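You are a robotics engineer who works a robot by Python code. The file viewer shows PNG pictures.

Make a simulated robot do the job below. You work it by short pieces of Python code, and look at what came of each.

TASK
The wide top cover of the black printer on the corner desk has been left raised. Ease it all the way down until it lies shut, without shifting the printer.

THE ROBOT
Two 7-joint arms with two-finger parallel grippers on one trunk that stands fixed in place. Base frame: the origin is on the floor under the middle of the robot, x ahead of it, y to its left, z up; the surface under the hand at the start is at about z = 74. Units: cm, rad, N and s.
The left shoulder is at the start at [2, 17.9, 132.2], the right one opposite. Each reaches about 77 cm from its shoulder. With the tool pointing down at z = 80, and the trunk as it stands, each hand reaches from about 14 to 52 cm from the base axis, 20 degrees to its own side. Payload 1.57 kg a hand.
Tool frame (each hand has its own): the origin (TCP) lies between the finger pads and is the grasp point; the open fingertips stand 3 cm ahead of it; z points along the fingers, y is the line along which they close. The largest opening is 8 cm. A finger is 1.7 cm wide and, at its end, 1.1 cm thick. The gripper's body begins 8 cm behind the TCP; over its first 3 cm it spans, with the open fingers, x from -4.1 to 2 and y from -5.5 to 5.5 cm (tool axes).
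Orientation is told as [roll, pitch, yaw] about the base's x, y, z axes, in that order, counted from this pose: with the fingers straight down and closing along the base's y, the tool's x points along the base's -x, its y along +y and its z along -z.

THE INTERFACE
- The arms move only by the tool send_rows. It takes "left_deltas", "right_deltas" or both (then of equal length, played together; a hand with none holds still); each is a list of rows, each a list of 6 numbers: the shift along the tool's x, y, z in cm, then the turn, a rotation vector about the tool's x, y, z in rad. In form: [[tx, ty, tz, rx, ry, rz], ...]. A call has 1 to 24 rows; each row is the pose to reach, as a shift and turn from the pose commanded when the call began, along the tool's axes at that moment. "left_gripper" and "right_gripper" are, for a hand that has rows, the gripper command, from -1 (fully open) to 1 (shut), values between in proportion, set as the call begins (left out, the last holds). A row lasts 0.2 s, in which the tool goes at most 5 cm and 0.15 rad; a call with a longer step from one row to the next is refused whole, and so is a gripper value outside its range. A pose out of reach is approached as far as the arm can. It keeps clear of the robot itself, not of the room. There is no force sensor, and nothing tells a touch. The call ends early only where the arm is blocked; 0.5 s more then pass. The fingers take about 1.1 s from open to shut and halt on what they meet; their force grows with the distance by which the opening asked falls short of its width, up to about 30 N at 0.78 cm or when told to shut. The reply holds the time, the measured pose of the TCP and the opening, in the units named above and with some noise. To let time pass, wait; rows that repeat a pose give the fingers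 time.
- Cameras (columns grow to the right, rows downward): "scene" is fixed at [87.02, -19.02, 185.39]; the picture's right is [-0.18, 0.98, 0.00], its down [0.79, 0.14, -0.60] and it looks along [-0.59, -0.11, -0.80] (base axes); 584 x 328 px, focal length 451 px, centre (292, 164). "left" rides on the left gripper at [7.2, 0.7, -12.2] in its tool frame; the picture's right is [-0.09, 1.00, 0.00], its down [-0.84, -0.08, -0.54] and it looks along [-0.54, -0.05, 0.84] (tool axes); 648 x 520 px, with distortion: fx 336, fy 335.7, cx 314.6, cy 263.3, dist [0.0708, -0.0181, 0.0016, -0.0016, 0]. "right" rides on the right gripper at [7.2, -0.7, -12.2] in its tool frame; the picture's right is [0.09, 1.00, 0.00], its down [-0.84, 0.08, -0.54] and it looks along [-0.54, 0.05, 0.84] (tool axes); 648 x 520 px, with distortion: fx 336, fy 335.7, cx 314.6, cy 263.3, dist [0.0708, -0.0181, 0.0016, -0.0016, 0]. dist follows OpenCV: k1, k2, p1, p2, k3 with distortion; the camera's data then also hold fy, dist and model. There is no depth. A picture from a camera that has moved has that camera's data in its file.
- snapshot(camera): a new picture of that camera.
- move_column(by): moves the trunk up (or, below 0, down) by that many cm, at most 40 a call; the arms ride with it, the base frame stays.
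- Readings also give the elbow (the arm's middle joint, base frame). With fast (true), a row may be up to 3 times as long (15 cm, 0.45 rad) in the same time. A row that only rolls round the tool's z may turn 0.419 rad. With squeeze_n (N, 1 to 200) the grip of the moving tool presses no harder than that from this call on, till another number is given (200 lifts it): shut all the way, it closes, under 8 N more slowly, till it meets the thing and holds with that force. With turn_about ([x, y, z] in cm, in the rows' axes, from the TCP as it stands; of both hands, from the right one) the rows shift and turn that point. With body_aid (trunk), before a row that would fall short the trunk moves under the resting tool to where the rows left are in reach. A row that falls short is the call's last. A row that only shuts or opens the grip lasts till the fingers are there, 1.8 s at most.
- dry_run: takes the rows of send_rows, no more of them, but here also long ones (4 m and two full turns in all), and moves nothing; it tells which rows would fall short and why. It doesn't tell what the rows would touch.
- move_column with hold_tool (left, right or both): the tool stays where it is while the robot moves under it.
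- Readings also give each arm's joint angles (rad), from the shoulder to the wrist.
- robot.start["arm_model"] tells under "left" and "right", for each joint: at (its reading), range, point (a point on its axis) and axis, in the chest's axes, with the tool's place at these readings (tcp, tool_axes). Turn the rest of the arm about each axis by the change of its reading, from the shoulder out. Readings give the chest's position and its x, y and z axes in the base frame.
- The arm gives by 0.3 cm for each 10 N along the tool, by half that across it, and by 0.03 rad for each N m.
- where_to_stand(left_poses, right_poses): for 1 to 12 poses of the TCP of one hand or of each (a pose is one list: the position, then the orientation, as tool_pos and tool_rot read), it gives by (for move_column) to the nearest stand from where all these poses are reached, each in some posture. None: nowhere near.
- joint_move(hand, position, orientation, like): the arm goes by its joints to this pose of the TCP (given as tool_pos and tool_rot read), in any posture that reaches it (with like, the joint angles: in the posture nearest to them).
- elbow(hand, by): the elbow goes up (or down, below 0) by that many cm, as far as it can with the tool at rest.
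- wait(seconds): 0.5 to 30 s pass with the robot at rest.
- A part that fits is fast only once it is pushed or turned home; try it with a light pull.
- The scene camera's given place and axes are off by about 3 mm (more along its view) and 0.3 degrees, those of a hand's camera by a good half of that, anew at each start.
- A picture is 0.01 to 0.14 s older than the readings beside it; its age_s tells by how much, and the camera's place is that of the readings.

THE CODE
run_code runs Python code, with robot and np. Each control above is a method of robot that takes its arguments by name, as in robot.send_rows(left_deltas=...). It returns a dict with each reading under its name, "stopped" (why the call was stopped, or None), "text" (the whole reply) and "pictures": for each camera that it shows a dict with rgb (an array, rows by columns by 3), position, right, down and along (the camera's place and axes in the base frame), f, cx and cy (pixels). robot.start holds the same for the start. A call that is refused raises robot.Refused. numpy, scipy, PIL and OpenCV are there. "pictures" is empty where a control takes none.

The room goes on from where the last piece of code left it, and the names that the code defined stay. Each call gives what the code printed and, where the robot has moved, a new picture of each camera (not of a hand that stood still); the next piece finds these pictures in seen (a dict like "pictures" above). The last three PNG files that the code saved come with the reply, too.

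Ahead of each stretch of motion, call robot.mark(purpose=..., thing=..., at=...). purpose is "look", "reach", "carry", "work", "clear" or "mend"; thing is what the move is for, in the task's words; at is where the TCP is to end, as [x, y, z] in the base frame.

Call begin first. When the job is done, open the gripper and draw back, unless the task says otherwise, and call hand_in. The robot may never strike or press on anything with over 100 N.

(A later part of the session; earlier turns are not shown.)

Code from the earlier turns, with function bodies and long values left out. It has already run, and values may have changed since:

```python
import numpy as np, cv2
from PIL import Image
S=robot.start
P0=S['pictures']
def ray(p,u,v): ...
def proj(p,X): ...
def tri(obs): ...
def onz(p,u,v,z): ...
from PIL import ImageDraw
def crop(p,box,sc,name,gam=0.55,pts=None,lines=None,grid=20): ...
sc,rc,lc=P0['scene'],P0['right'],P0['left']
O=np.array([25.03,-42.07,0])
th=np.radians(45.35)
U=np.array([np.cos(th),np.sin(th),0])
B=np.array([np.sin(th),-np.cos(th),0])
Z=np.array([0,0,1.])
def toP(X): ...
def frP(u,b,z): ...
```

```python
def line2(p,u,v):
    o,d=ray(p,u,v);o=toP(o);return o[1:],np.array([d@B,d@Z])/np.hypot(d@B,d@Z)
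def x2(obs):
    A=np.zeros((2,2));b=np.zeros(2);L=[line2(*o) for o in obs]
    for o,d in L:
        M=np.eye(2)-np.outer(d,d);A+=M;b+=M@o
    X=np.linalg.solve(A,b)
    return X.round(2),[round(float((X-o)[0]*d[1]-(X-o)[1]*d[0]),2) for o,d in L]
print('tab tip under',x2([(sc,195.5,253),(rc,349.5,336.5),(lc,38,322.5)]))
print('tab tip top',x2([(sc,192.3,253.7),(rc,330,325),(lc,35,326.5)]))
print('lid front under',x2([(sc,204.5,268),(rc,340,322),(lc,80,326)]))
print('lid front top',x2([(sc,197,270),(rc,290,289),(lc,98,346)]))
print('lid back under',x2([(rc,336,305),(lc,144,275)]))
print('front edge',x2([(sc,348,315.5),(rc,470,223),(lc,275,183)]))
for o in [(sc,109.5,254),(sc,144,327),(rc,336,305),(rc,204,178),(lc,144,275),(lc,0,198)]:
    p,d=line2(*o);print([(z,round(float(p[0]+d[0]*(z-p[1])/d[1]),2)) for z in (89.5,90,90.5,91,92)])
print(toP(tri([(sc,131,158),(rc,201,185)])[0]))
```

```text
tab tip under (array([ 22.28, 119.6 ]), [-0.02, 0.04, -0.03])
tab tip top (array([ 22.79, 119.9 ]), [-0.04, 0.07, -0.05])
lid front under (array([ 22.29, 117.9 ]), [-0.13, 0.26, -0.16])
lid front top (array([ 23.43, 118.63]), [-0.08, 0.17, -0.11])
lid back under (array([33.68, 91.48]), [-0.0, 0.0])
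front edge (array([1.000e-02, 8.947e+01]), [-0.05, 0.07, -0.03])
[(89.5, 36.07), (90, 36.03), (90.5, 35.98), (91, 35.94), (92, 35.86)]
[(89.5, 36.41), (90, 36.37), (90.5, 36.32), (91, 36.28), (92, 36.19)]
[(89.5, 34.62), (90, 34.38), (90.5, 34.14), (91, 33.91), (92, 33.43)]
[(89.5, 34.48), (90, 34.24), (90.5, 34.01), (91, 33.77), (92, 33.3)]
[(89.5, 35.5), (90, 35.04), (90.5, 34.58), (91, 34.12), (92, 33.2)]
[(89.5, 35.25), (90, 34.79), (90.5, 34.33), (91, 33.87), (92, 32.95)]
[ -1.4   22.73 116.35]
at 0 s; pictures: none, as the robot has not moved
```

```python
from scipy.spatial.transform import Rotation as Ro, Slerp
Rref=np.diag([-1.,1,-1])
def Rof(rpy): return Ro.from_euler('xyz',rpy).as_matrix()@Rref
def rpyof(R): return Ro.from_matrix(R@Rref.T).as_euler('xyz')
H=np.array([35.1,90.6]); UC=20.5
def Rt(al):
    a=np.radians(al); z=np.cos(a)*B-np.sin(a)*Z; x=-U; return np.stack([x,np.cross(z,x),z],1)
def lidpt(ang,r,n,H_=None):
    h=H if H_ is None else H_
    a=np.radians(ang); return np.array([h[0]-r*np.cos(a)+n*np.sin(a),h[1]+r*np.sin(a)+n*np.cos(a)])
def pose(ang,al,rtip,n=0.27,u=None):
    q=lidpt(ang,rtip,n);R=Rt(al);return frP(UC if u is None else u,q[0],q[1])-3*R[:,2],R
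cur=[np.array(S['right_tool_pos']),Rof([0,0,0])]
def rows(ps,c=None):
    p0,R0=c or cur
    return [list(map(float,np.r_[R0.T@(p-p0),Ro.from_matrix(R0.T@R).as_rotvec()])) for p,R in ps]
print(lidpt(66.2,31.7,0.27),lidpt(66.2,30.2,0))
ps=[pose(66.2,64,35.5),pose(66.2,64,30.5)]+[pose(a,12+(64-12)*a/66.2,30.5) for a in np.linspace(60,0.7,12)]+[pose(0.7,12,36)]
for p,R in ps: print(p.round(1),rpyof(R).round(2))
r=robot.dry_run(right_deltas=rows(ps));print(r['text'])
print(robot.where_to_stand(right_poses=[list(map(float,np.r_[p,rpyof(R)])) for p,R in ps[::2]])['text'])
```

```text
[ 22.55465322 119.7131787 ] [ 22.91293205 118.23178197]
[ 53.5 -41.3 125.9] [-0.45  0.    0.79]
[ 54.9 -42.8 121.3] [-0.45  0.    0.79]
[ 52.6 -40.5 119.7] [-0.54  0.    0.79]
[ 50.8 -38.7 118.1] [-0.61  0.    0.79]
[ 49.  -37.  116.2] [-0.69  0.    0.79]
[ 47.4 -35.4 114.1] [-0.76  0.    0.79]
[ 45.9 -33.9 111.8] [-0.83  0.    0.79]
[ 44.6 -32.6 109.3] [-0.91  0.    0.79]
[ 43.5 -31.5 106.7] [-0.98  0.    0.79]
[ 42.5 -30.6 103.9] [-1.06  0.    0.79]
[ 41.8 -29.8 101. ] [-1.13  0.    0.79]
[ 41.2 -29.2  98. ] [-1.2   0.    0.79]
[ 40.8 -28.8  95. ] [-1.28 -0.    0.79]
[ 40.6 -28.7  91.9] [-1.35  0.    0.79]
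[ 36.7 -24.8  91.9] [-1.36  0.    0.79]
right hand would fall short: row 6, 7, 8, 9, 10, 11, 12, 13, 14, 15 (row 6: the arm would meet the robot's body; short by 1.4 cm and 0.035 rad; another posture of the arm reaches the last pose; with body_aid the robot looks for a place from which the rows are in reach)
by: 0.0
at 0 s; pictures: scene
```

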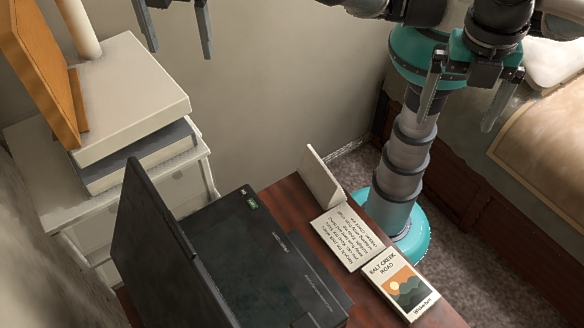

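```python
from scipy.optimize import least_squares
AM=S['arm_model']; CH=np.array(S['chest position'])
def fk(q,hand='right',dz=0):
    m=AM[hand];R=np.eye(3);t=np.zeros(3);pts=[]
    for i in range(7):
        p=np.array(m['point'][i]);a=np.array(m['axis'][i]);a=a/np.linalg.norm(a)
        pts.append(R@p+t+CH+[0,0,dz])
        Ri=Ro.from_rotvec(a*(q[i]-m['at'][i])).as_matrix()
        t=t+R@(p-Ri@p);R=R@Ri
    return R@np.array(m['tcp'])+t+CH+[0,0,dz],R@np.array(m['tool_axes']).T,np.array(pts)
def ik(p,R,q0,hand='right',dz=0,w=0.02):
    rg=np.array(AM[hand]['range'])
    def f(q):
        pp,RR,_=fk(q,hand,dz);return np.r_[pp-p,30*Ro.from_matrix(RR@R.T).as_rotvec(),w*(q-q0)]
    s=least_squares(f,np.clip(q0,rg[:,0]+1e-3,rg[:,1]-1e-3),bounds=(rg[:,0],rg[:,1]));return s.x,np.linalg.norm(s.fun[:6])
q=np.array(AM['right']['at'])
def interp(a,b,n):
    sl=Slerp([0,1],Ro.from_matrix([a[1],b[1]]));return [(a[0]+(b[0]-a[0])*t,sl(t).as_matrix()) for t in np.linspace(0,1,n+1)[1:]]
for p,R in interp(cur,ps[0],5)+ps[1:]:
    q,e=ik(p,R,q);pts=fk(q)[2];print(q.round(2),round(e,2),'elb',pts[3].round(0),'wr',pts[5].round(0))
for k in range(4,9):
    print(k,robot.dry_run(right_deltas=rows(ps[:k]))['text'])
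```

```text
[2.09 0.02 1.34 1.12 1.18 1.87 1.71] 0.0 elb [ 27. -21. 147.] wr [ 36. -44. 158.]
[ 2.01 -0.07  1.38  1.19  1.26  1.74  1.62] 0.0 elb [ 28. -19. 145.] wr [ 39. -41. 155.]
[ 1.94 -0.14  1.42  1.22  1.34  1.6   1.53] 0.0 elb [ 29. -17. 143.] wr [ 42. -39. 152.]
[ 1.86 -0.19  1.46  1.22  1.43  1.47  1.44] 0.0 elb [ 30. -15. 141.] wr [ 45. -37. 148.]
[ 1.79 -0.22  1.49  1.2   1.51  1.33  1.35] 0.0 elb [ 30. -14. 139.] wr [ 47. -35. 145.]
[ 1.71 -0.17  1.53  1.13  1.56  1.25  1.37] 0.0 elb [ 31. -16. 137.] wr [ 48. -36. 140.]
[ 1.67 -0.36  1.54  1.45  1.66  1.14  1.22] 0.0 elb [ 30. -10. 135.] wr [ 45. -33. 138.]
[ 1.26 -0.4   1.04  1.66  2.04  1.4   1.25] 0.0 elb [ 29.  -9. 125.] wr [ 42. -30. 135.]
[ 0.99 -0.4   0.79  1.83  2.23  1.49  1.33] 0.0 elb [ 26.  -8. 119.] wr [ 40. -28. 132.]
[ 0.76 -0.4   0.63  1.96  2.34  1.48  1.42] 0.0 elb [ 23.  -8. 114.] wr [ 37. -25. 129.]
[ 0.56 -0.4   0.51  2.06  2.4   1.42  1.52] 0.0 elb [ 19.  -8. 110.] wr [ 35. -23. 126.]
[ 0.37 -0.4   0.4   2.11  2.43  1.31  1.64] 0.0 elb [ 14.  -8. 108.] wr [ 33. -21. 122.]
[ 0.19 -0.4   0.33  2.13  2.43  1.16  1.77] 0.0 elb [ 10.  -7. 106.] wr [ 31. -19. 118.]
[ 0.05 -0.4   0.27  2.1   2.37  0.99  1.91] 0.0 elb [  6.  -7. 105.] wr [ 30. -18. 114.]
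[-0.06 -0.4   0.24  2.03  2.26  0.81  2.09] 0.0 elb [  3.  -7. 105.] wr [ 28. -16. 110.]
[-0.12 -0.4   0.24  1.92  2.07  0.64  2.34] 0.0 elb [  2.  -7. 105.] wr [ 27. -15. 106.]
[-0.16 -0.36  0.21  1.77  1.77  0.56  2.73] 0.0 elb [  0.  -8. 105.] wr [ 27. -15. 101.]
[-0.16 -0.28  0.17  1.65  1.57  0.59  3.  ] 1.21 elb [  0. -10. 104.] wr [ 26. -15.  98.]
[-0.31 -0.28  0.01  1.76  1.57  0.71  3.  ] 2.28 elb [ -4. -10. 105.] wr [ 22. -11.  99.]
4 every row is in reach
5 every row is in reach
6 right hand would fall short: row 6 (row 6: the arm would meet the robot's body; short by 1.4 cm and 0.035 rad; another posture of the arm reaches the last pose; with body_aid the robot looks for a place from which the rows are in reach)
7 right hand would fall short: row 6, 7 (row 6: the arm would meet the robot's body; short by 1.4 cm and 0.035 rad; another posture of the arm reaches the last pose; with body_aid the robot looks for a place from which the rows are in reach)
8 right hand would fall short: row 6, 7, 8 (row 6: the arm would meet the robot's body; short by 1.4 cm and 0.035 rad; another posture of the arm reaches the last pose; with body_aid the robot looks for a place from which the rows are in reach)
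at 0 s; pictures: scene
```

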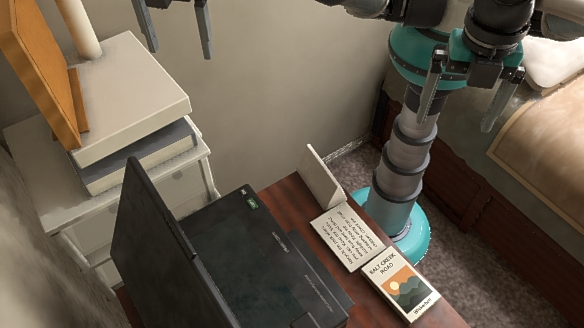

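```python
print('drawer corner',toP(tri([(sc,209.5,152),(rc,304,38)])[0]),tri([(sc,209.5,152),(rc,304,38)]))
print('drawer back corner',toP(tri([(sc,47,232),(rc,119,220)])[0]),tri([(sc,47,232),(rc,119,220)]))
print('book corner',tri([(sc,74,152),(rc,92,186)]))
print('frame corner',tri([(sc,80.5,146),(rc,97,173)]))
rng=np.random.default_rng(0);rg=np.array(AM['right']['range'])
def swivel(pts):
    s,e,w=pts[1],pts[3],pts[5];a=(w-s)/np.linalg.norm(w-s);d=-Z+a*a[2];d/=np.linalg.norm(d);o=np.cross(d,a)
    return np.degrees(np.arctan2((e-s)@o,(e-s)@d))
for idx in (1,5,9,13):
    p,R=ps[idx];out=[]
    for k in range(60):
        q,e=ik(p,R,rng.uniform(rg[:,0],rg[:,1]),w=0.001)
        if e<0.05: pts=fk(q)[2];out.append((swivel(pts),q,pts[3]))
    out.sort(key=lambda t:t[0]);print('pose',idx)
    for s,q,el in out: print(round(s),q.round(2),el.round(0))
```

```text
0.58 -0.25  1.13 -2.86  1.88  2.14] [ 26. -33. 125.]
29 [ 1.18  0.61 -0.31  1.13 -2.8   1.87  2.18] [ 26. -34. 126.]
35 [ 1.21  0.66 -0.41  1.13 -2.7   1.85  2.23] [ 25. -35. 126.]
36 [ 1.21  0.66 -0.42  1.13  0.45 -1.84 -0.9 ] [ 25. -35. 126.]
46 [ 1.27  0.75 -0.62  1.13  0.62 -1.79 -0.82] [ 24. -37. 128.]
53 [ 1.32  0.79 -0.75  1.13  0.73 -1.75 -0.77] [ 24. -37. 129.]
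77 [ 1.61  0.9  -1.33  1.13 -2.04  1.56  2.52] [ 22. -39. 134.]
84 [ 1.7   0.91 -1.5   1.13  1.19 -1.51 -0.6 ] [ 22. -39. 135.]
105 [-1.15  2.27  1.1   1.13  1.48 -1.31 -0.55] [ 21. -39. 140.]
116 [ 2.12  0.81 -2.31  1.13  1.66 -1.2  -0.55] [ 21. -38. 142.]
120 [-0.99  2.35  0.76  1.13  1.71 -1.17 -0.55] [ 21. -37. 143.]
121 [-0.98  2.36  0.73  1.13 -1.42  1.15  2.59] [ 21. -37. 143.]
125 [-0.95  2.38  0.65  1.13 -1.36  1.12  2.58] [ 22. -37. 144.]
129 [ 2.22  0.73 -2.57  1.13 -1.3   1.08  2.57] [ 22. -36. 144.]
129 [ 2.22  0.73 -2.57  1.13 -1.3   1.08  2.57] [ 22. -36. 144.]
129 [ 2.22  0.73 -2.57  1.13 -1.3   1.08  2.57] [ 22. -36. 144.]
129 [-0.92  2.41  0.57  1.13  1.85 -1.08 -0.57] [ 22. -36. 144.]
146 [-0.84  2.55  0.27  1.13  2.14 -0.93 -0.65] [ 22. -34. 147.]
147 [-0.84  2.57  0.24  1.13 -0.97  0.92  2.48] [ 22. -33. 147.]
147 [-0.84  2.57  0.24  1.13  2.17 -0.92 -0.66] [ 22. -33. 147.]
pose 5
-142 [ 2.24 -0.36  2.57  1.96  2.52  0.19 -0.08] [ 25.  -9. 148.]
-142 [ 2.24 -0.36  2.57  1.96  2.52  0.19 -0.08] [ 25.  -9. 148.]
-142 [ 2.24 -0.36  2.57  1.96  2.52  0.19 -0.08] [ 25.  -9. 148.]
-142 [ 2.24 -0.36  2.57  1.96  2.52  0.19 -0.08] [ 25.  -9. 148.]
-142 [ 2.24 -0.36  2.57  1.96  2.52  0.19 -0.08] [ 25.  -9. 148.]
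-138 [ 2.21 -0.4   2.51  1.96  2.34  0.23  0.13] [ 26.  -8. 147.]
-138 [ 2.21 -0.4   2.51  1.96 -0.8  -0.23 -3.  ] [ 26.  -8. 147.]
-40 [ 0.76 -0.4   0.63  1.96  2.34  1.48  1.42] [ 23.  -8. 114.]
-40 [ 0.76 -0.4   0.63  1.96  2.34  1.48  1.42] [ 23.  -8. 114.]
-40 [ 0.76 -0.4   0.63  1.96  2.34  1.48  1.42] [ 23.  -8. 114.]
-40 [ 0.76 -0.4   0.63  1.96 -0.81 -1.48 -1.72] [ 23.  -8. 114.]
-40 [ 0.76 -0.4   0.63  1.96 -0.81 -1.48 -1.72] [ 23.  -8. 114.]
-37 [ 0.74 -0.37  0.6   1.96 -0.79 -1.51 -1.7 ] [ 23.  -9. 113.]
-36 [ 0.73 -0.36  0.58  1.96  2.36  1.52  1.46] [ 22.  -9. 113.]
-15 [ 0.6  -0.09  0.32  1.96 -0.57 -1.72 -1.43] [ 21. -16. 110.]
3 [0.54 0.15 0.14 1.96 2.78 1.84 1.95] [ 19. -23. 109.]
5 [ 0.54  0.18  0.12  1.96 -0.33 -1.85 -1.16] [ 19. -24. 109.]
6 [ 0.54  0.18  0.12  1.96 -0.33 -1.86 -1.15] [ 19. -24. 109.]
6 [ 0.54  0.19  0.11  1.96 -0.32 -1.86 -1.15] [ 19. -24. 109.]
24 [ 0.53  0.44 -0.07  1.96 -0.08 -1.91 -0.88] [ 18. -30. 111.]
43 [ 0.59  0.69 -0.3   1.96  0.19 -1.89 -0.58] [ 17. -36. 115.]
46 [ 0.61  0.74 -0.35  1.96  0.24 -1.88 -0.52] [ 17. -37. 116.]
49 [ 0.63  0.78 -0.4   1.96 -2.86  1.87  2.67] [ 17. -38. 117.]
49 [ 0.63  0.78 -0.4   1.96 -2.86  1.87  2.67] [ 17. -38. 117.]
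55 [ 0.68  0.86 -0.5   1.96  0.36 -1.84 -0.39] [ 17. -39. 118.]
57 [ 0.7   0.88 -0.53  1.96  0.38 -1.84 -0.37] [ 17. -39. 119.]
57 [ 0.7   0.88 -0.53  1.96  0.38 -1.83 -0.37] [ 17. -39. 119.]
69 [ 0.88  1.01 -0.8   1.96 -2.62  1.76  2.94] [ 17. -42. 123.]
70 [ 0.9   1.02 -0.83  1.96  0.53 -1.75 -0.19] [ 17. -42. 123.]
73 [ 0.96  1.05 -0.91  1.96  0.57 -1.73 -0.15] [ 17. -42. 124.]
73 [ 0.96  1.05 -0.91  1.96  0.57 -1.73 -0.15] [ 17. -42. 124.]
73 [ 0.97  1.05 -0.93  1.96 -2.57  1.72  3.  ] [ 17. -42. 124.]
73 [ 0.97  1.05 -0.93  1.96 -2.57  1.72  3.  ] [ 17. -42. 124.]
73 [ 0.97  1.05 -0.93  1.96 -2.57  1.72  3.  ] [ 17. -42. 124.]
80 [ 1.14  1.1  -1.15  1.96  0.64 -1.66 -0.06] [ 17. -43. 127.]
84 [ 1.26  1.12 -1.29  1.96  0.68 -1.63 -0.01] [ 17. -43. 128.]
89 [ 1.41  1.13 -1.48  1.96  0.73 -1.58  0.05] [ 17. -43. 130.]
91 [ 1.5   1.13 -1.59  1.96  0.75 -1.55  0.07] [ 17. -43. 131.]
95 [ 1.62  1.13 -1.74  1.96  0.78 -1.51  0.12] [ 17. -43. 133.]
97 [ 1.69  1.12 -1.83  1.96 -2.34  1.49 -3.  ] [ 17. -43. 133.]
110 [ 2.03  1.04 -2.26  1.96 -2.24  1.34 -2.87] [ 18. -42. 138.]
123 [ 2.24  0.9  -2.57  1.96  0.98 -1.19  0.39] [ 19. -40. 142.]
123 [ 2.24  0.9  -2.57  1.96 -2.17  1.19 -2.76] [ 19. -40. 142.]
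123 [ 2.24  0.9  -2.57  1.96 -2.17  1.19 -2.76] [ 19. -40. 142.]
137 [-0.78  2.41  0.34  1.96  1.04 -1.02  0.51] [ 20. -37. 146.]
146 [-0.73  2.53  0.22  1.96  1.08 -0.9   0.59] [ 20. -34. 148.]
148 [-0.72  2.56  0.19  1.96  1.09 -0.87  0.61] [ 21. -33. 149.]
148 [-0.72  2.57  0.19  1.96  1.09 -0.87  0.61] [ 21. -33. 149.]
148 [-0.72  2.57  0.19  1.96  1.09 -0.87  0.61] [ 21. -33. 149.]
148 [-0.72  2.57  0.19  1.96 -2.06  0.87 -2.53] [ 21. -33. 149.]
148 [-0.72  2.57  0.19  1.96  1.09 -0.87  0.61] [ 21. -33. 149.]
pose 9
-28 [ 0.05 -0.4   0.27  2.1  -0.77 -0.99 -1.23] [  6.  -7. 105.]
-28 [ 0.05 -0.4   0.27  2.1  -0.77 -0.99 -1.23] [  6.  -7. 105.]
-28 [ 0.05 -0.4   0.27  2.1  -0.77 -0.99 -1.23] [  6.  -7. 105.]
-28 [ 0.05 -0.4   0.27  2.1   2.37  0.99  1.91] [  6.  -7. 105.]
-28 [ 0.05 -0.4   0.27  2.1   2.37  0.99  1.91] [  6.  -7. 105.]
-28 [ 0.05 -0.4   0.27  2.1   2.37  0.99  1.91] [  6.  -7. 105.]
-2 [-0.   -0.02  0.    2.1  -0.71 -1.27 -0.89] [  5. -17. 103.]
6 [ 0.    0.09 -0.07  2.1   2.47  1.34  2.34] [  5. -20. 103.]
8 [ 0.    0.11 -0.08  2.1   2.48  1.36  2.36] [  5. -21. 103.]
14 [ 0.01  0.2  -0.15  2.1   2.51  1.42  2.44] [  5. -23. 104.]
18 [ 0.02  0.27 -0.19  2.1  -0.6  -1.46 -0.64] [  6. -25. 104.]
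28 [ 0.06  0.4  -0.3   2.1  -0.54 -1.54 -0.52] [  6. -29. 105.]
32 [ 0.08  0.45 -0.34  2.1  -0.51 -1.57 -0.47] [  7. -30. 106.]
42 [ 0.15  0.59 -0.47  2.1  -0.42 -1.64 -0.32] [  8. -33. 108.]
58 [ 0.32  0.78 -0.74  2.1  -0.27 -1.73 -0.09] [ 11. -37. 112.]
64 [ 0.41  0.85 -0.86  2.1  -0.21 -1.75  0.01] [ 12. -38. 114.]
72 [ 0.56  0.91 -1.06  2.1  -0.12 -1.77  0.13] [ 14. -40. 116.]
83 [ 0.82  0.97 -1.37  2.1  -0.   -1.78  0.31] [ 16. -40. 120.]
97 [ 1.17  0.97 -1.79  2.1   0.15 -1.76  0.52] [ 19. -40. 124.]
99 [ 1.22  0.96 -1.85  2.1   0.17 -1.76  0.56] [ 20. -40. 125.]
100 [ 1.25  0.96 -1.89  2.1   0.18 -1.76  0.58] [ 20. -40. 126.]
109 [ 1.45  0.9  -2.14  2.1  -2.86  1.72 -2.42] [ 22. -39. 128.]
109 [ 1.45  0.9  -2.14  2.1  -2.86  1.72 -2.42] [ 22. -39. 128.]
117 [ 1.59  0.83 -2.32  2.1   0.35 -1.69  0.83] [ 23. -38. 131.]
121 [ 1.66  0.78 -2.41  2.1  -2.75  1.66 -2.24] [ 24. -37. 132.]
124 [ 1.69  0.75 -2.46  2.1  -2.72  1.64 -2.2 ] [ 25. -37. 133.]
130 [ 1.76  0.68 -2.56  2.1   0.47 -1.6   1.02] [ 26. -35. 135.]
130 [ 1.76  0.68 -2.57  2.1   0.47 -1.6   1.03] [ 26. -35. 135.]
130 [ 1.76  0.68 -2.57  2.1   0.47 -1.6   1.03] [ 26. -35. 135.]
130 [ 1.76  0.68 -2.57  2.1  -2.67  1.6  -2.12] [ 26. -35. 135.]
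pose 13
-36 [-0.13 -0.4   0.32  1.59 -1.88 -0.46  0.07] [  1.  -7. 105.]
-33 [-0.14 -0.36  0.27  1.59 -1.81 -0.5   0.04] [  1.  -8. 105.]
-10 [-0.17 -0.1  -0.02  1.59 -1.51 -0.79 -0.  ] [ -0. -15. 103.]
4 [-0.15  0.07 -0.2   1.59 -1.37 -0.97  0.03] [  0. -20. 103.]
5 [-0.15  0.08 -0.21  1.59 -1.36 -0.98  0.03] [  0. -20. 103.]
5 [-0.15  0.08 -0.22  1.59 -1.36 -0.98  0.03] [  0. -20. 103.]
11 [-0.13  0.15 -0.29  1.59 -1.3  -1.05  0.05] [  1. -22. 103.]
21 [-0.09  0.27 -0.44  1.59 -1.19 -1.19  0.1 ] [  2. -25. 104.]
34 [-0.    0.4  -0.62  1.59  2.07  1.33 -2.97] [  4. -28. 105.]
36 [ 0.01  0.42 -0.66  1.59 -1.04 -1.36  0.19] [  5. -28. 105.]
40 [ 0.05  0.46 -0.73  1.59 -1.   -1.4   0.22] [  5. -29. 106.]
43 [ 0.07  0.48 -0.77  1.59 -0.97 -1.43  0.24] [  6. -30. 106.]
48 [ 0.12  0.53 -0.86  1.59 -0.91 -1.49  0.28] [  7. -31. 107.]
51 [ 0.15  0.54 -0.91  1.59 -0.89 -1.51  0.29] [  8. -31. 107.]
57 [ 0.23  0.59 -1.03  1.59 -0.81 -1.57  0.35] [  9. -32. 108.]
83 [ 0.6   0.67 -1.59  1.59 -0.47 -1.78  0.62] [ 16. -34. 112.]
86 [ 0.65  0.67 -1.66  1.59 -0.43 -1.79  0.66] [ 17. -34. 113.]
96 [ 0.79  0.65 -1.86  1.59 -0.29 -1.84  0.78] [ 19. -33. 114.]
114 [ 1.02  0.55 -2.22  1.59 -0.01 -1.87  1.01] [ 23. -31. 117.]
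133 [ 1.19  0.39 -2.54  1.59 -2.86  1.84 -1.88] [ 27. -28. 120.]
133 [ 1.19  0.39 -2.54  1.59 -2.86  1.84 -1.88] [ 27. -28. 120.]
133 [ 1.19  0.39 -2.54  1.59 -2.86  1.84 -1.88] [ 27. -28. 120.]
133 [ 1.19  0.39 -2.54  1.59 -2.86  1.84 -1.88] [ 27. -28. 120.]
at 0 s; pictures: none, as the robot has not moved
```

```python
print('drawer corner',toP(tri([(sc,209.5,152),(rc,304,38)])[0]),tri([(sc,209.5,152),(rc,304,38)]))
print('drawer back corner',toP(tri([(sc,47,232),(rc,119,220)])[0]),tri([(sc,47,232),(rc,119,220)]))
print('book corner',toP(tri([(sc,74,152),(rc,92,186)])[0]))
def iksw(p,R,sw,q0,dz=0):
    def f(q):
        pp,RR,pts=fk(q,'right',dz);return np.r_[pp-p,30*Ro.from_matrix(RR@R.T).as_rotvec(),0.2*(swivel(pts)-sw)]
    s=least_squares(f,q0);return s.x
q0=np.array(AM['right']['at'])
for a0,a1 in ((64,12),(64,18),(58,18)):
  for sw in (-30,-15,0):
    path=[pose(66.2,a0,35.5),pose(66.2,a0,30.5)]+[pose(a,a1+(a0-a1)*a/66.2,30.5) for a in np.linspace(63,0.7,24)]+[pose(0.7,a1,36)]
    q=iksw(*path[0],sw,np.array([1.2,.2,.3,1.2,2.6,1.8,1.8]));Q=[q];E=[]
    for p,R in path[1:]:
        q,e=ik(p,R,q);Q.append(q);E.append(e)
    Q=np.array(Q);print(a0,a1,sw,'err',round(max(E),2))
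    for i in (0,8,16,25,26): pts=fk(Q[i])[2];print('   ',Q[i].round(2),round(swivel(pts)),pts[3].round(0))
```

```text
drawer corner [ -4.51   5.71 102.75] (array([ 25.92, -49.29, 102.75]), [array([ 1.6, -0.3]), array([-2.9,  1.3])])
drawer back corner [ -5.06  43.54 103.19] (array([ 52.45, -76.27, 103.19]), [array([-0.1, -0. ]), array([ 0.1, -0.1])])
book corner [ -8.58  31.28 117.01]
64 12 -30 err 2.28
    [1.32 0.07 0.54 1.2  2.4  1.88 1.57] -30 [ 31. -22. 128.]
    [ 0.74 -0.21  0.48  1.9   2.45  1.67  1.55] -27 [ 23. -13. 113.]
    [ 0.12 -0.4   0.3   2.12  2.41  1.08  1.83] -28 [  8.  -7. 106.]
    [-0.16 -0.28  0.17  1.65  1.57  0.59  3.  ] -25 [  0. -10. 104.]
    [-0.31 -0.28  0.01  1.76  1.57  0.71  3.  ] -28 [ -4. -10. 105.]
64 12 -15 err 2.28
    [1.26 0.2  0.33 1.2  2.66 1.97 1.71] -15 [ 30. -25. 126.]
    [0.66 0.01 0.29 1.9  2.64 1.81 1.76] -10 [ 22. -19. 111.]
    [ 0.07 -0.13  0.1   2.12  2.46  1.28  2.08] -9 [  7. -15. 104.]
    [-0.16 -0.28  0.17  1.65  1.57  0.59  3.  ] -25 [  0. -10. 104.]
    [-0.31 -0.28  0.01  1.76  1.57  0.71  3.  ] -28 [ -4. -10. 105.]
64 12 0 err 2.28
    [1.23 0.34 0.12 1.2  2.94 2.02 1.86] 0 [ 29. -28. 126.]
    [0.62 0.15 0.18 1.89 2.79 1.87 1.9 ] 1 [ 21. -23. 111.]
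    [ 0.06  0.06 -0.02  2.12  2.52  1.4   2.24] 4 [  7. -20. 103.]
    [-0.16 -0.28  0.17  1.65  1.57  0.59  3.  ] -25 [  0. -10. 104.]
    [-0.31 -0.28  0.01  1.76  1.57  0.71  3.  ] -28 [ -4. -10. 105.]
64 18 -30 err 0.0
    [1.32 0.07 0.54 1.2  2.4  1.88 1.57] -30 [ 31. -22. 128.]
    [ 0.77 -0.2   0.49  1.87  2.44  1.7   1.54] -27 [ 24. -14. 113.]
    [ 0.18 -0.4   0.32  2.12  2.43  1.17  1.78] -28 [  9.  -7. 106.]
    [-0.14 -0.36  0.25  1.68  1.7   0.53  2.82] -31 [  1.  -8. 105.]
    [-0.3  -0.4   0.12  1.76  1.54  0.59  2.97] -38 [ -3.  -7. 106.]
64 18 -15 err 0.0
    [1.26 0.2  0.33 1.2  2.66 1.97 1.71] -15 [ 30. -25. 126.]
    [0.68 0.01 0.3  1.87 2.65 1.84 1.75] -10 [ 22. -19. 111.]
    [ 0.11 -0.13  0.12  2.12  2.5   1.36  2.03] -9 [  8. -15. 104.]
    [-0.17 -0.14  0.02  1.68  1.84  0.77  2.89] -13 [ -0. -14. 103.]
    [-0.31 -0.19 -0.07  1.76  1.7   0.82  2.99] -22 [ -4. -12. 104.]
64 18 0 err 0.0
    [1.23 0.34 0.12 1.2  2.94 2.02 1.86] 0 [ 29. -28. 126.]
    [0.65 0.15 0.18 1.87 2.79 1.9  1.89] 0 [ 22. -23. 111.]
    [0.1  0.05 0.01 2.12 2.57 1.47 2.19] 3 [  8. -19. 104.]
    [-0.16  0.04 -0.15  1.68  1.94  0.95  2.97] 1 [  0. -19. 103.]
    [-0.3  -0.12 -0.13  1.76  1.75  0.89  3.  ] -17 [ -4. -14. 104.]
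58 18 -30 err 0.0
    [1.25 0.02 0.54 1.35 2.39 1.83 1.53] -30 [ 30. -20. 125.]
    [ 0.72 -0.24  0.49  1.92  2.43  1.61  1.53] -28 [ 23. -12. 113.]
    [ 0.14 -0.4   0.31  2.12  2.42  1.12  1.81] -28 [  9.  -7. 106.]
    [-0.14 -0.36  0.25  1.68  1.7   0.53  2.82] -31 [  1.  -8. 105.]
    [-0.3  -0.4   0.12  1.76  1.54  0.59  2.97] -38 [ -3.  -7. 106.]
58 18 -15 err 0.0
    [1.18 0.16 0.34 1.35 2.63 1.93 1.68] -15 [ 30. -24. 124.]
    [ 0.63 -0.03  0.3   1.92  2.61  1.75  1.74] -11 [ 21. -18. 110.]
    [ 0.09 -0.17  0.13  2.12  2.47  1.29  2.02] -11 [  7. -14. 104.]
    [-0.17 -0.17  0.06  1.68  1.81  0.73  2.88] -16 [ -0. -13. 104.]
    [-0.31 -0.23 -0.04  1.76  1.67  0.78  2.98] -25 [ -4. -11. 104.]
58 18 0 err 0.0
    [1.14 0.31 0.14 1.35 2.89 1.99 1.85] 0 [ 28. -27. 123.]
    [0.59 0.15 0.16 1.92 2.78 1.84 1.92] 2 [ 20. -23. 110.]
    [ 0.07  0.06 -0.01  2.12  2.54  1.43  2.22] 4 [  7. -20. 104.]
    [-0.16  0.05 -0.16  1.68  1.95  0.96  2.98] 2 [  0. -19. 103.]
    [-0.3  -0.12 -0.13  1.76  1.75  0.89  3.  ] -17 [ -4. -14. 104.]
at 0 s; pictures: none, as the robot has not moved
```

```python
for a0,a1,sw in ((58,28,-10),(58,28,-5),(54,28,-5)):
    path=[pose(66.2,a0,37),pose(66.2,a0,30.5)]+[pose(a,a1+(a0-a1)*a/66.2,30.5) for a in np.linspace(63,0.7,24)]+[pose(0.7,a1,34)]
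    q=iksw(*path[0],sw,np.array([1.2,.2,.3,1.2,2.6,1.8,1.8]));Q=[q];E=[]
    for p,R in path[1:]:
        q,e=ik(p,R,q);Q.append(q);E.append(e)
    Q=np.array(Q);print(a0,a1,sw,'err',round(max(E),2))
    for i in (0,1,4,8,16,25,26): pts=fk(Q[i])[2];print('   ',Q[i].round(2),round(swivel(pts)),pts[3].round(0))
pg=pose(66.2,56,37);qg=iksw(*pg,-12,np.array([1.2,.2,.3,1.2,2.6,1.8,1.8]));print(qg.round(3),pg[0])
for t in np.linspace(0,1,11):
    p,R,pts=fk(q0+(qg-q0)*t);print(round(t,1),'tip',toP(p+3*R[:,2]),'tcp',p.round(1),'elb',pts[3].round(0),'wr',pts[5].round(0),rpyof(R).round(2))
```

```text
58 28 -10 err 0.0
    [1.19 0.21 0.26 1.36 2.7  1.99 1.72] -10 [ 29. -25. 124.]
    [1.09 0.21 0.31 1.29 2.74 1.82 1.76] -10 [ 28. -25. 122.]
    [0.89 0.14 0.3  1.61 2.72 1.87 1.76] -8 [ 26. -23. 116.]
    [0.65 0.05 0.26 1.89 2.69 1.84 1.8 ] -7 [ 22. -20. 111.]
    [ 0.16 -0.08  0.12  2.12  2.57  1.48  2.02] -6 [  9. -16. 104.]
    [-0.15 -0.12  0.03  1.8   2.19  0.9   2.57] -10 [  1. -15. 103.]
    [-0.24 -0.17 -0.02  1.86  2.1   0.91  2.62] -16 [ -2. -13. 104.]
58 28 -5 err 0.0
    [1.18 0.26 0.2  1.36 2.79 2.01 1.78] -5 [ 29. -26. 124.]
    [1.08 0.26 0.24 1.29 2.83 1.84 1.81] -5 [ 28. -26. 122.]
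    [0.87 0.2  0.23 1.61 2.81 1.9  1.82] -3 [ 26. -24. 116.]
    [0.63 0.12 0.2  1.89 2.76 1.87 1.87] -1 [ 21. -22. 111.]
    [0.15 0.01 0.06 2.12 2.61 1.53 2.1 ] 0 [  9. -19. 104.]
    [-0.14 -0.02 -0.05  1.8   2.22  0.98  2.65] -2 [  1. -17. 103.]
    [-0.23 -0.06 -0.1   1.86  2.13  1.    2.69] -8 [ -2. -16. 103.]
54 28 -5 err 0.0
    [1.12 0.24 0.2  1.46 2.76 1.98 1.77] -5 [ 29. -25. 123.]
    [1.02 0.24 0.25 1.38 2.8  1.8  1.8 ] -5 [ 27. -26. 120.]
    [0.83 0.18 0.24 1.67 2.78 1.85 1.82] -3 [ 25. -24. 115.]
    [0.6  0.1  0.2  1.92 2.73 1.82 1.87] -2 [ 21. -21. 110.]
    [ 0.13 -0.01  0.06  2.12  2.58  1.49  2.1 ] -1 [  9. -18. 104.]
    [-0.15 -0.04 -0.03  1.8   2.21  0.97  2.63] -4 [  1. -17. 103.]
    [-0.23 -0.09 -0.09  1.86  2.13  0.98  2.67] -10 [ -2. -15. 103.]
[1.169 0.173 0.292 1.411 2.656 1.96  1.691] [ 52.7675297  -40.6548147  127.04957766]
0.0 tip [  2.31   9.43 137.73] tcp [ 33.4 -47.  140.7] elb [ 25. -25. 149.] wr [ 33. -47. 162.] [-0. -0. -0.]
0.1 tip [  2.81  11.1  136.23] tcp [ 34.8 -47.8 139.2] elb [ 27. -25. 147.] wr [ 34. -47. 160.] [-0.04 -0.03 -0.01]
0.2 tip [  3.34  12.81 134.98] tcp [ 36.3 -48.4 138. ] elb [ 28. -25. 145.] wr [ 35. -47. 159.] [-0.09 -0.07 -0.  ]
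0.3 tip [  4.01  14.54 133.96] tcp [ 37.9 -49.  136.9] elb [ 29. -25. 142.] wr [ 36. -46. 158.] [-0.16 -0.1   0.03]
0.4 tip [  4.95  16.24 133.1 ] tcp [ 39.6 -49.3 136. ] elb [ 30. -25. 140.] wr [ 37. -45. 156.] [-0.23 -0.13  0.08]
0.5 tip [  6.27  17.82 132.32] tcp [ 41.6 -49.3 135.1] elb [ 30. -24. 137.] wr [ 38. -43. 155.] [-0.31 -0.14  0.15]
0.6 tip [  8.08  19.21 131.49] tcp [ 43.7 -48.8 134.2] elb [ 31. -24. 135.] wr [ 39. -42. 153.] [-0.39 -0.14  0.24]
0.7 tip [ 10.43  20.3  130.46] tcp [ 46.  -47.8 133.1] elb [ 31. -24. 132.] wr [ 41. -40. 152.] [-0.47 -0.13  0.36]
0.8 tip [ 13.34  20.97 129.06] tcp [ 48.4 -46.1 131.6] elb [ 31. -24. 129.] wr [ 42. -37. 150.] [-0.53 -0.09  0.49]
0.9 tip [ 16.74  21.06 127.14] tcp [ 50.7 -43.7 129.7] elb [ 30. -24. 126.] wr [ 43. -35. 147.] [-0.58 -0.05  0.63]
1.0 tip [ 20.5   20.42 124.56] tcp [ 52.8 -40.7 127. ] elb [ 29. -24. 124.] wr [ 44. -32. 144.] [-0.59 -0.    0.79]
at 0 s; pictures: none, as the robot has not moved
```

```python
robot.mark(purpose="reach",thing="tab of the printer's top cover",at=[float(v) for v in pose(66.2,58,30.5)[0]])
r=robot.joint_move(hand="right",position=[float(v) for v in pg[0]],orientation=[float(v) for v in rpyof(pg[1])],like=[float(v) for v in qg])
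print(r['text'])
cur=[pg[0].copy(),pg[1].copy()]
```

```text
time_s: 2.1
left_tool_pos: [39.8, -3.8, 139.4]
left_tool_rot: [0.001, 0.0, 0.0]
left_width: 7.97
left_joint angles: [2.143, 0.04, -1.443, 0.993, -1.138, 1.984, -2.056]
left_elbow: [26.67, 16.55, 148.31]
right_tool_pos: [52.79, -40.59, 127.05]
right_tool_rot: [-0.592, -0.002, 0.791]
right_width: 8.01
right_joint angles: [1.384, -0.171, 0.815, 1.403, 2.084, 1.651, 1.372]
right_elbow: [30.9, -15.07, 128.92]
trunk travel left (down, up): [-37.5, 19.5]
chest position: [0.01, -0.13, 132.39]
chest axes: [[1.0, 0.0, 0.0], [0.0, 1.0, 0.0], [0.0, 0.0, 1.0]]
at 2 s; pictures: scene, right
```

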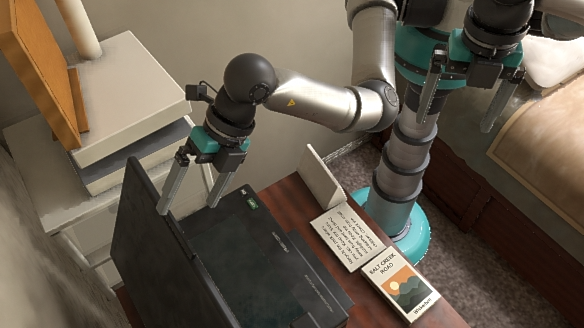

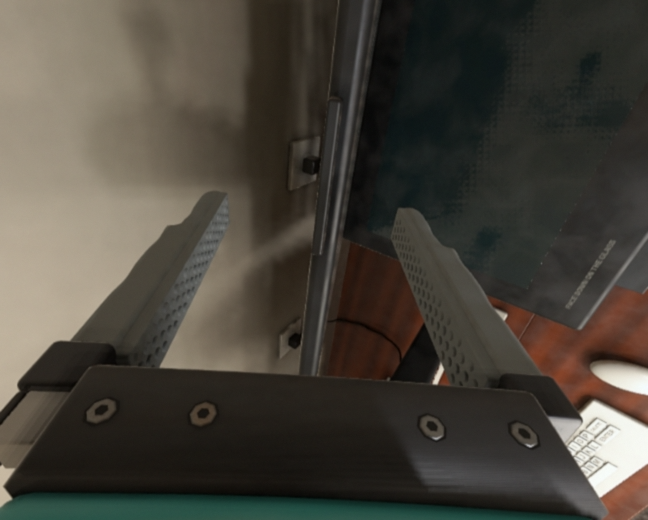

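```python
r1=seen['right'];s1=seen['scene']
def model(ang,H_=None):
    L=[]
    def P(u,r,n): q=lidpt(ang,r,n,H_);return frP(u,*q)
    for r_,n_ in ((30.2,.85),(30.2,-.85),(0,-.85)): L.append((P(0,r_,n_),P(41,r_,n_)))
    for n_ in (-.03,.57):
        L.append((P(15.55,31.7,n_),P(25.45,31.7,n_)))
        for u in (15.55,25.45): L.append((P(u,31.7,n_),P(u,30.2,n_)))
    L+= [(frP(0,0,89.7),frP(41,0,89.7)),(frP(41,0,89.7),frP(41,35,89.7))]
    return L
crop(r1,(280,60,400,290),6,'a.png',grid=10)
crop(r1,(280,60,400,290),6,'b.png',grid=10,lines=model(66.2))
print(toP(r1['position']))
for a1 in (28,20,35):
    path=[pose(66.2,56,30.5)]+[pose(a,a1+(56-a1)*a/66.2,30.5) for a in np.linspace(63,0.7,20)]+[pose(0.7,a1,34)]
    print(a1,robot.dry_run(right_deltas=rows(path))['text'])
```

```text
[ 13.39  12.56 137.39]
28 every row is in reach
20 every row is in reach
35 every row is in reach
at 2 s; pictures: scene, a.png, b.png
```

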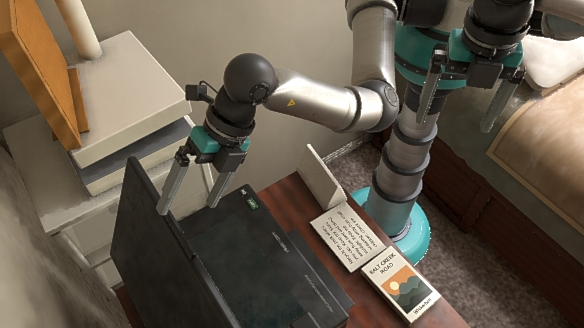

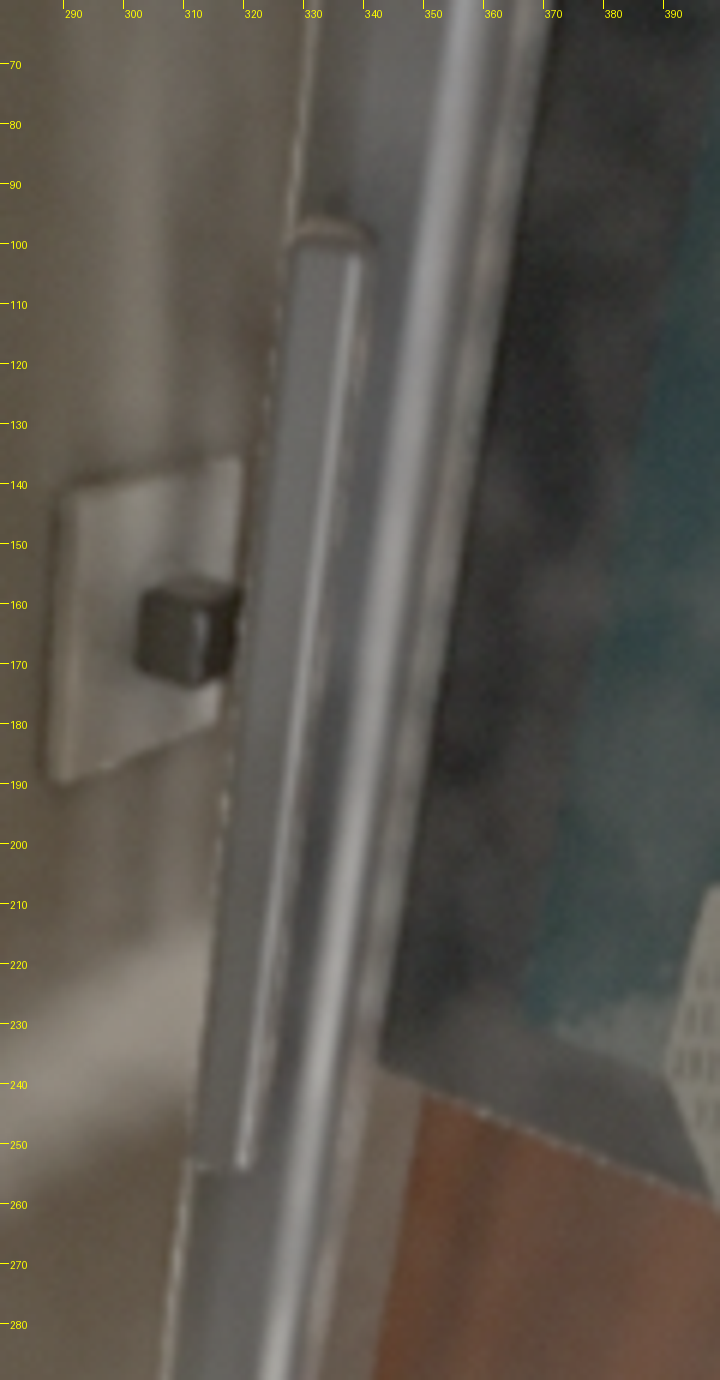

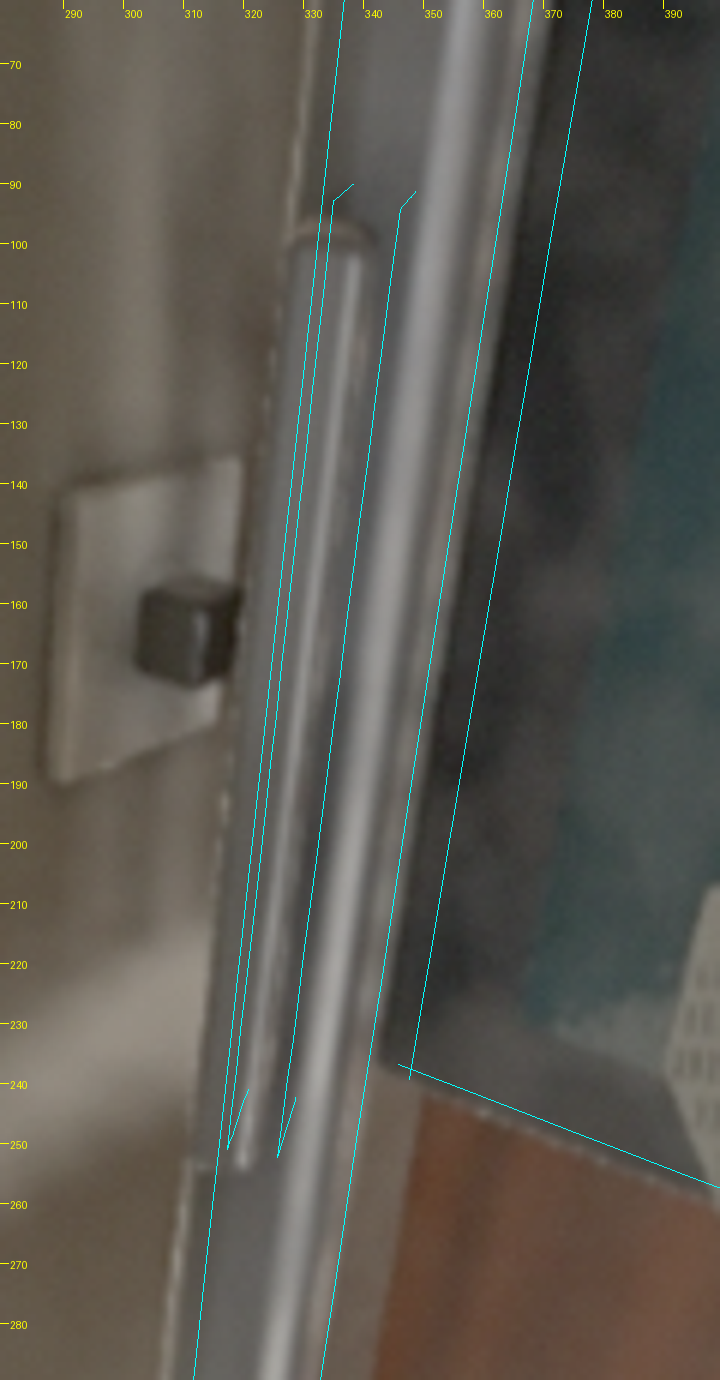

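```python
a=robot.snapshot(camera='right');r1=a['pictures']['right'];print(a['text']);print({k:v for k,v in r1.items() if k!='rgb'})
s1=robot.snapshot(camera='scene')['pictures']['scene']
crop(r1,(280,60,400,290),6,'a.png',grid=10,lines=model(66.2))
crop(r1,(0,0,648,400),2,'b.png',grid=50,lines=model(66.2))
crop(s1,(90,140,370,328),6,'c.png',lines=model(66.2))
```

```text
taken
{'position': array([ 43.38, -41.37, 137.39]), 'right': array([-0.6517,  0.5149, -0.557 ]), 'down': array([0.3254, 0.8531, 0.4078]), 'along': array([ 0.6852,  0.0844, -0.7235]), 'f': 336.0, 'cx': 314.6, 'cy': 263.3, 'fy': 335.7, 'dist': array([ 0.0708, -0.0181,  0.0016, -0.0016,  0.    ]), 'model': 'radial', 'age_s': 0.108}
at 2 s; pictures: a.png, b.png, c.png
```

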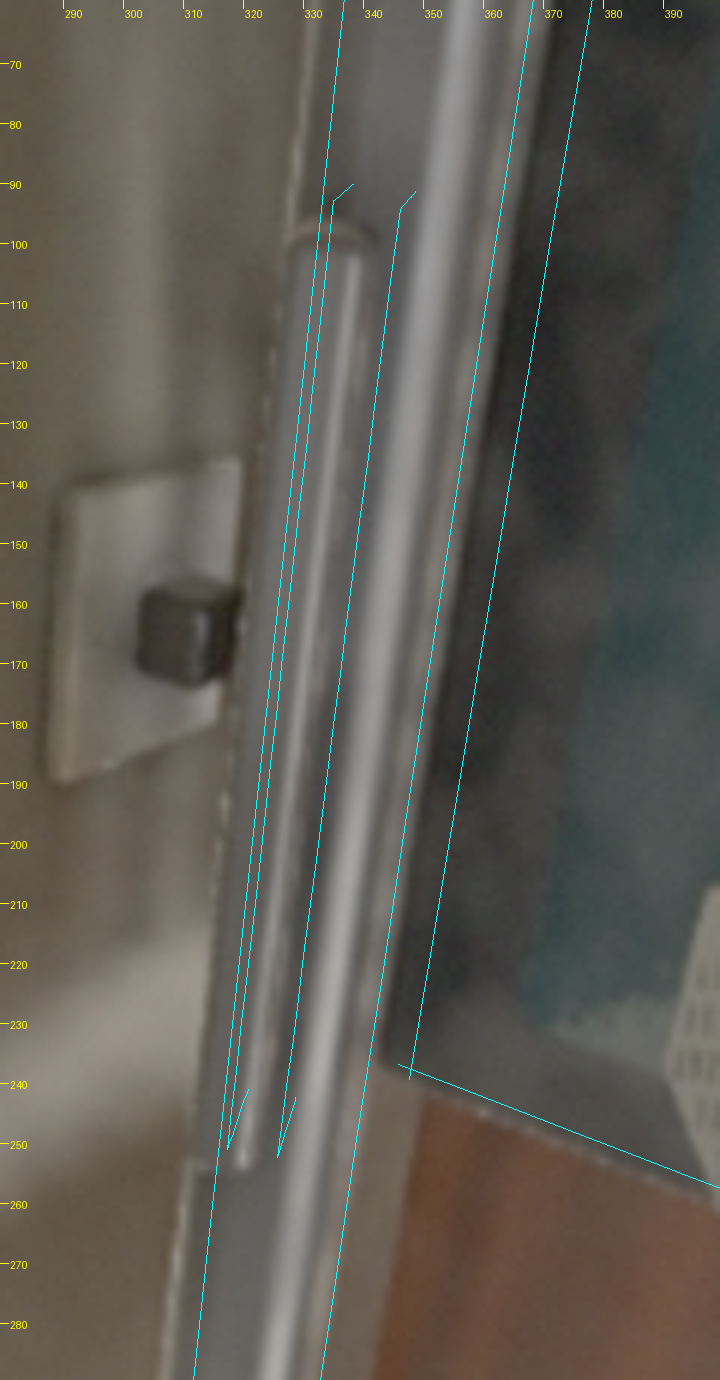

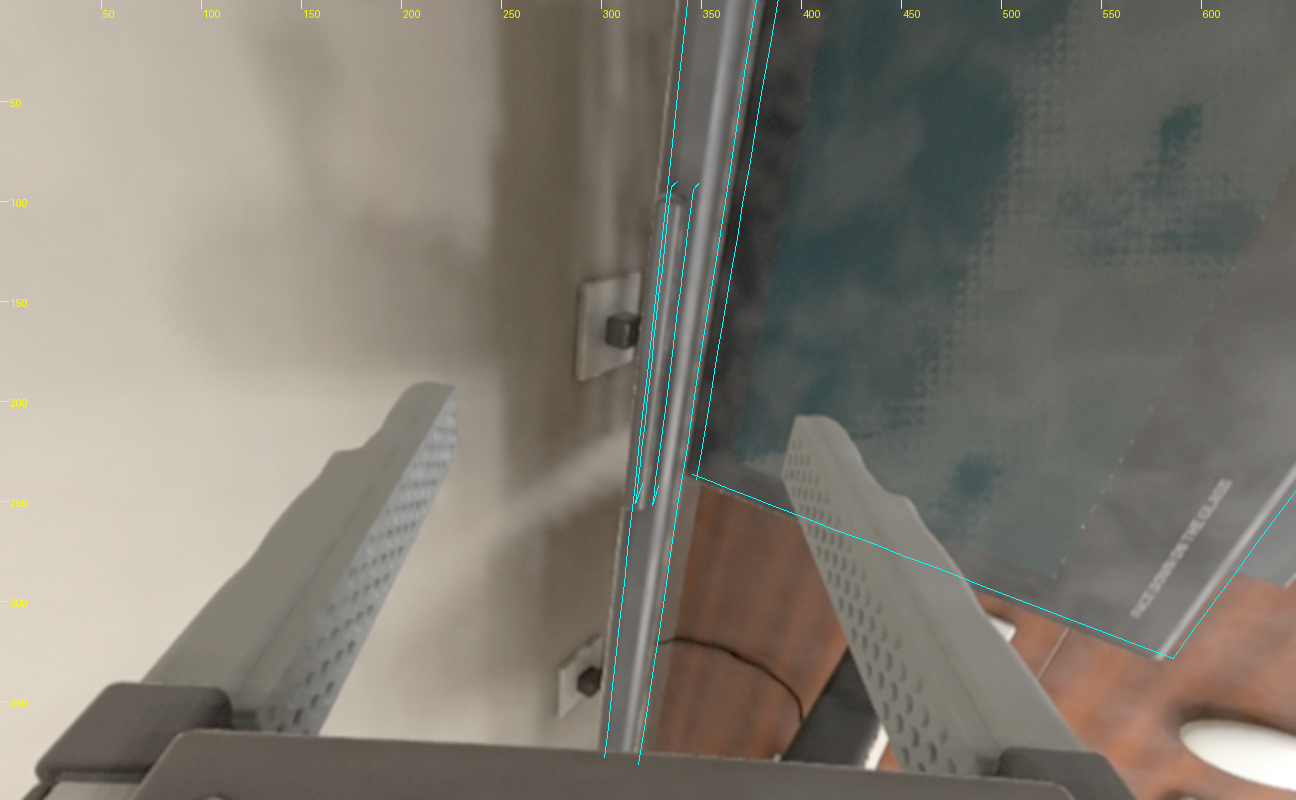

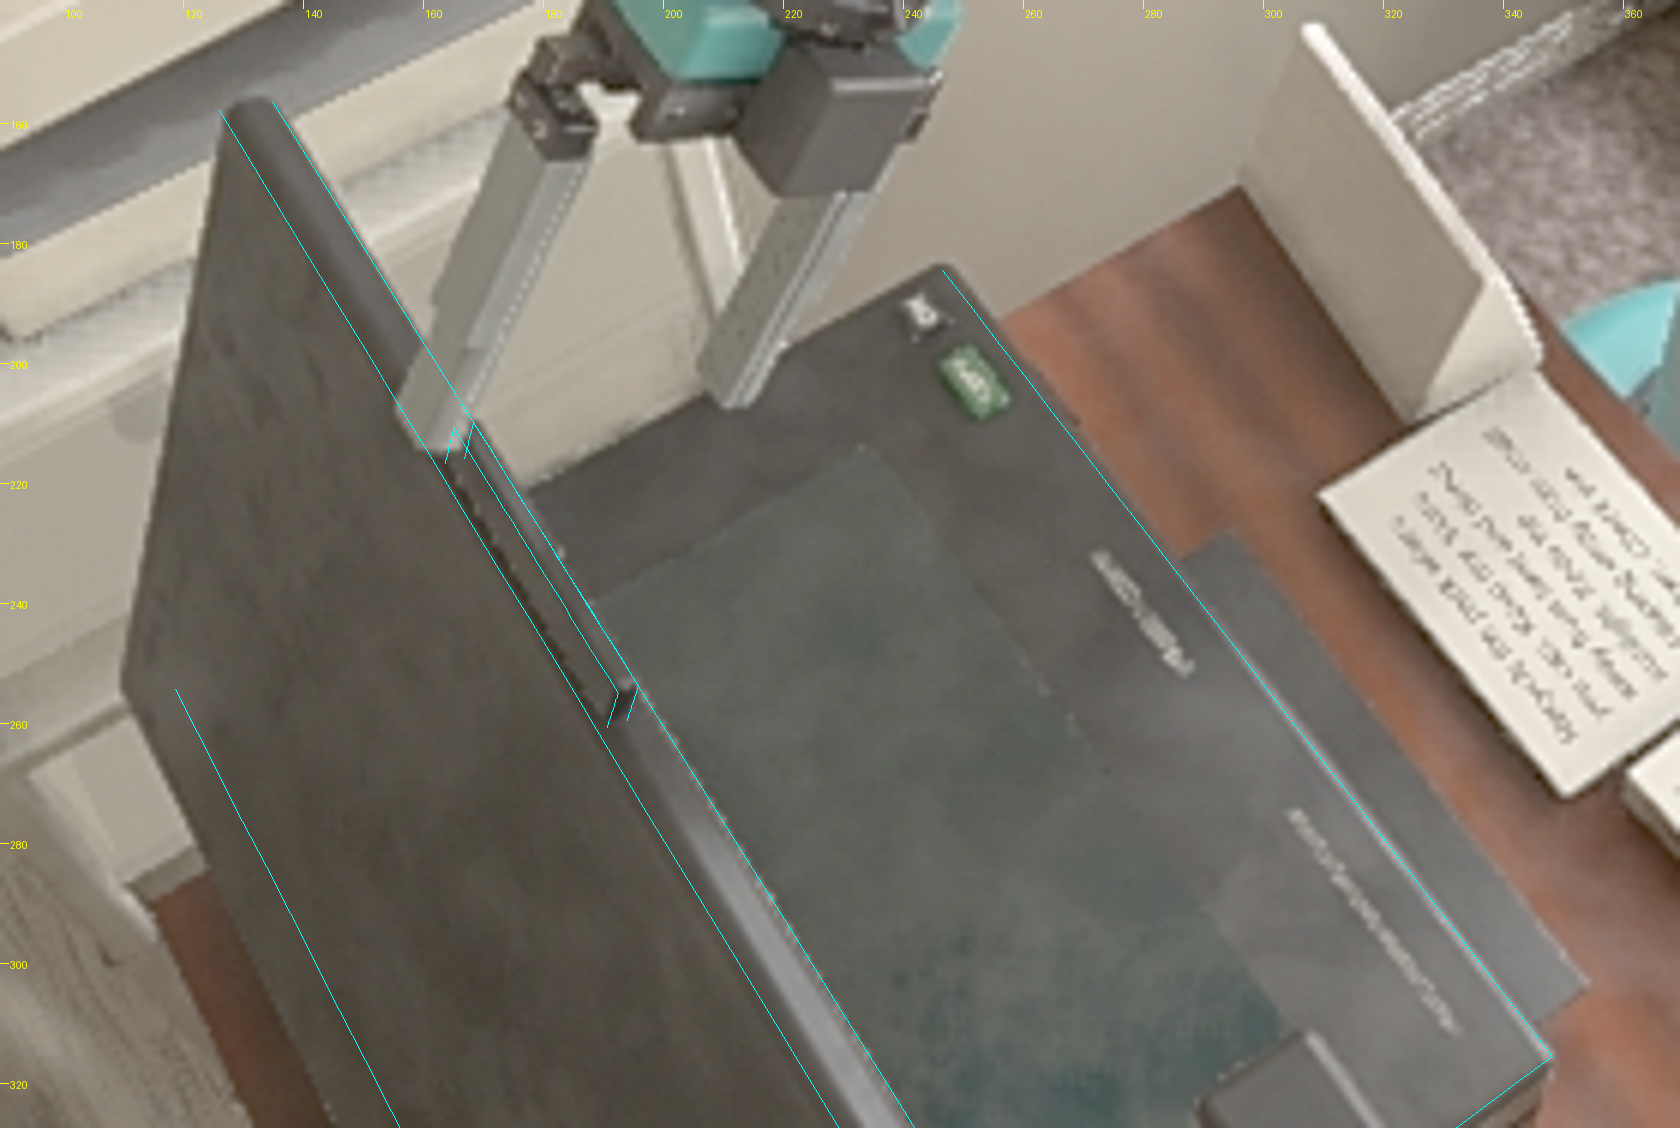

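```python
def tips(p,R,w=8.0): return np.array([p+R@[x,y,3] for y in (-w/2,w/2) for x in (.85,-.85)])
pr=np.array(r['right_tool_pos']);Rr=Rof(r['right_tool_rot'])
print(proj(r1,tips(pr,Rr)).round(1));print(proj(s1,tips(pr,Rr)).round(1))
print(proj(rc,tips(np.array(S['right_tool_pos']),Rof(S['right_tool_rot']))).round(1))
crop(r1,(190,170,440,260),6,'a.png',grid=10,pts=tips(pr,Rr))
crop(r1,(490,210,648,400),7,'b.png',grid=10)
crop(s1,(145,175,235,225),14,'c.png',grid=10,pts=tips(pr,Rr))
```

```text
[[232.  196.3]
 [233.5 228.7]
 [399.6 211.2]
 [391.8 242. ]]
[[161.5 209.3]
 [166.5 217.3]
 [205.  203.5]
 [210.  210.8]]
[[232.4 197.5]
 [233.9 229.5]
 [398.2 212. ]
 [390.6 242.4]]
at 2 s; pictures: a.png, b.png, c.png
```

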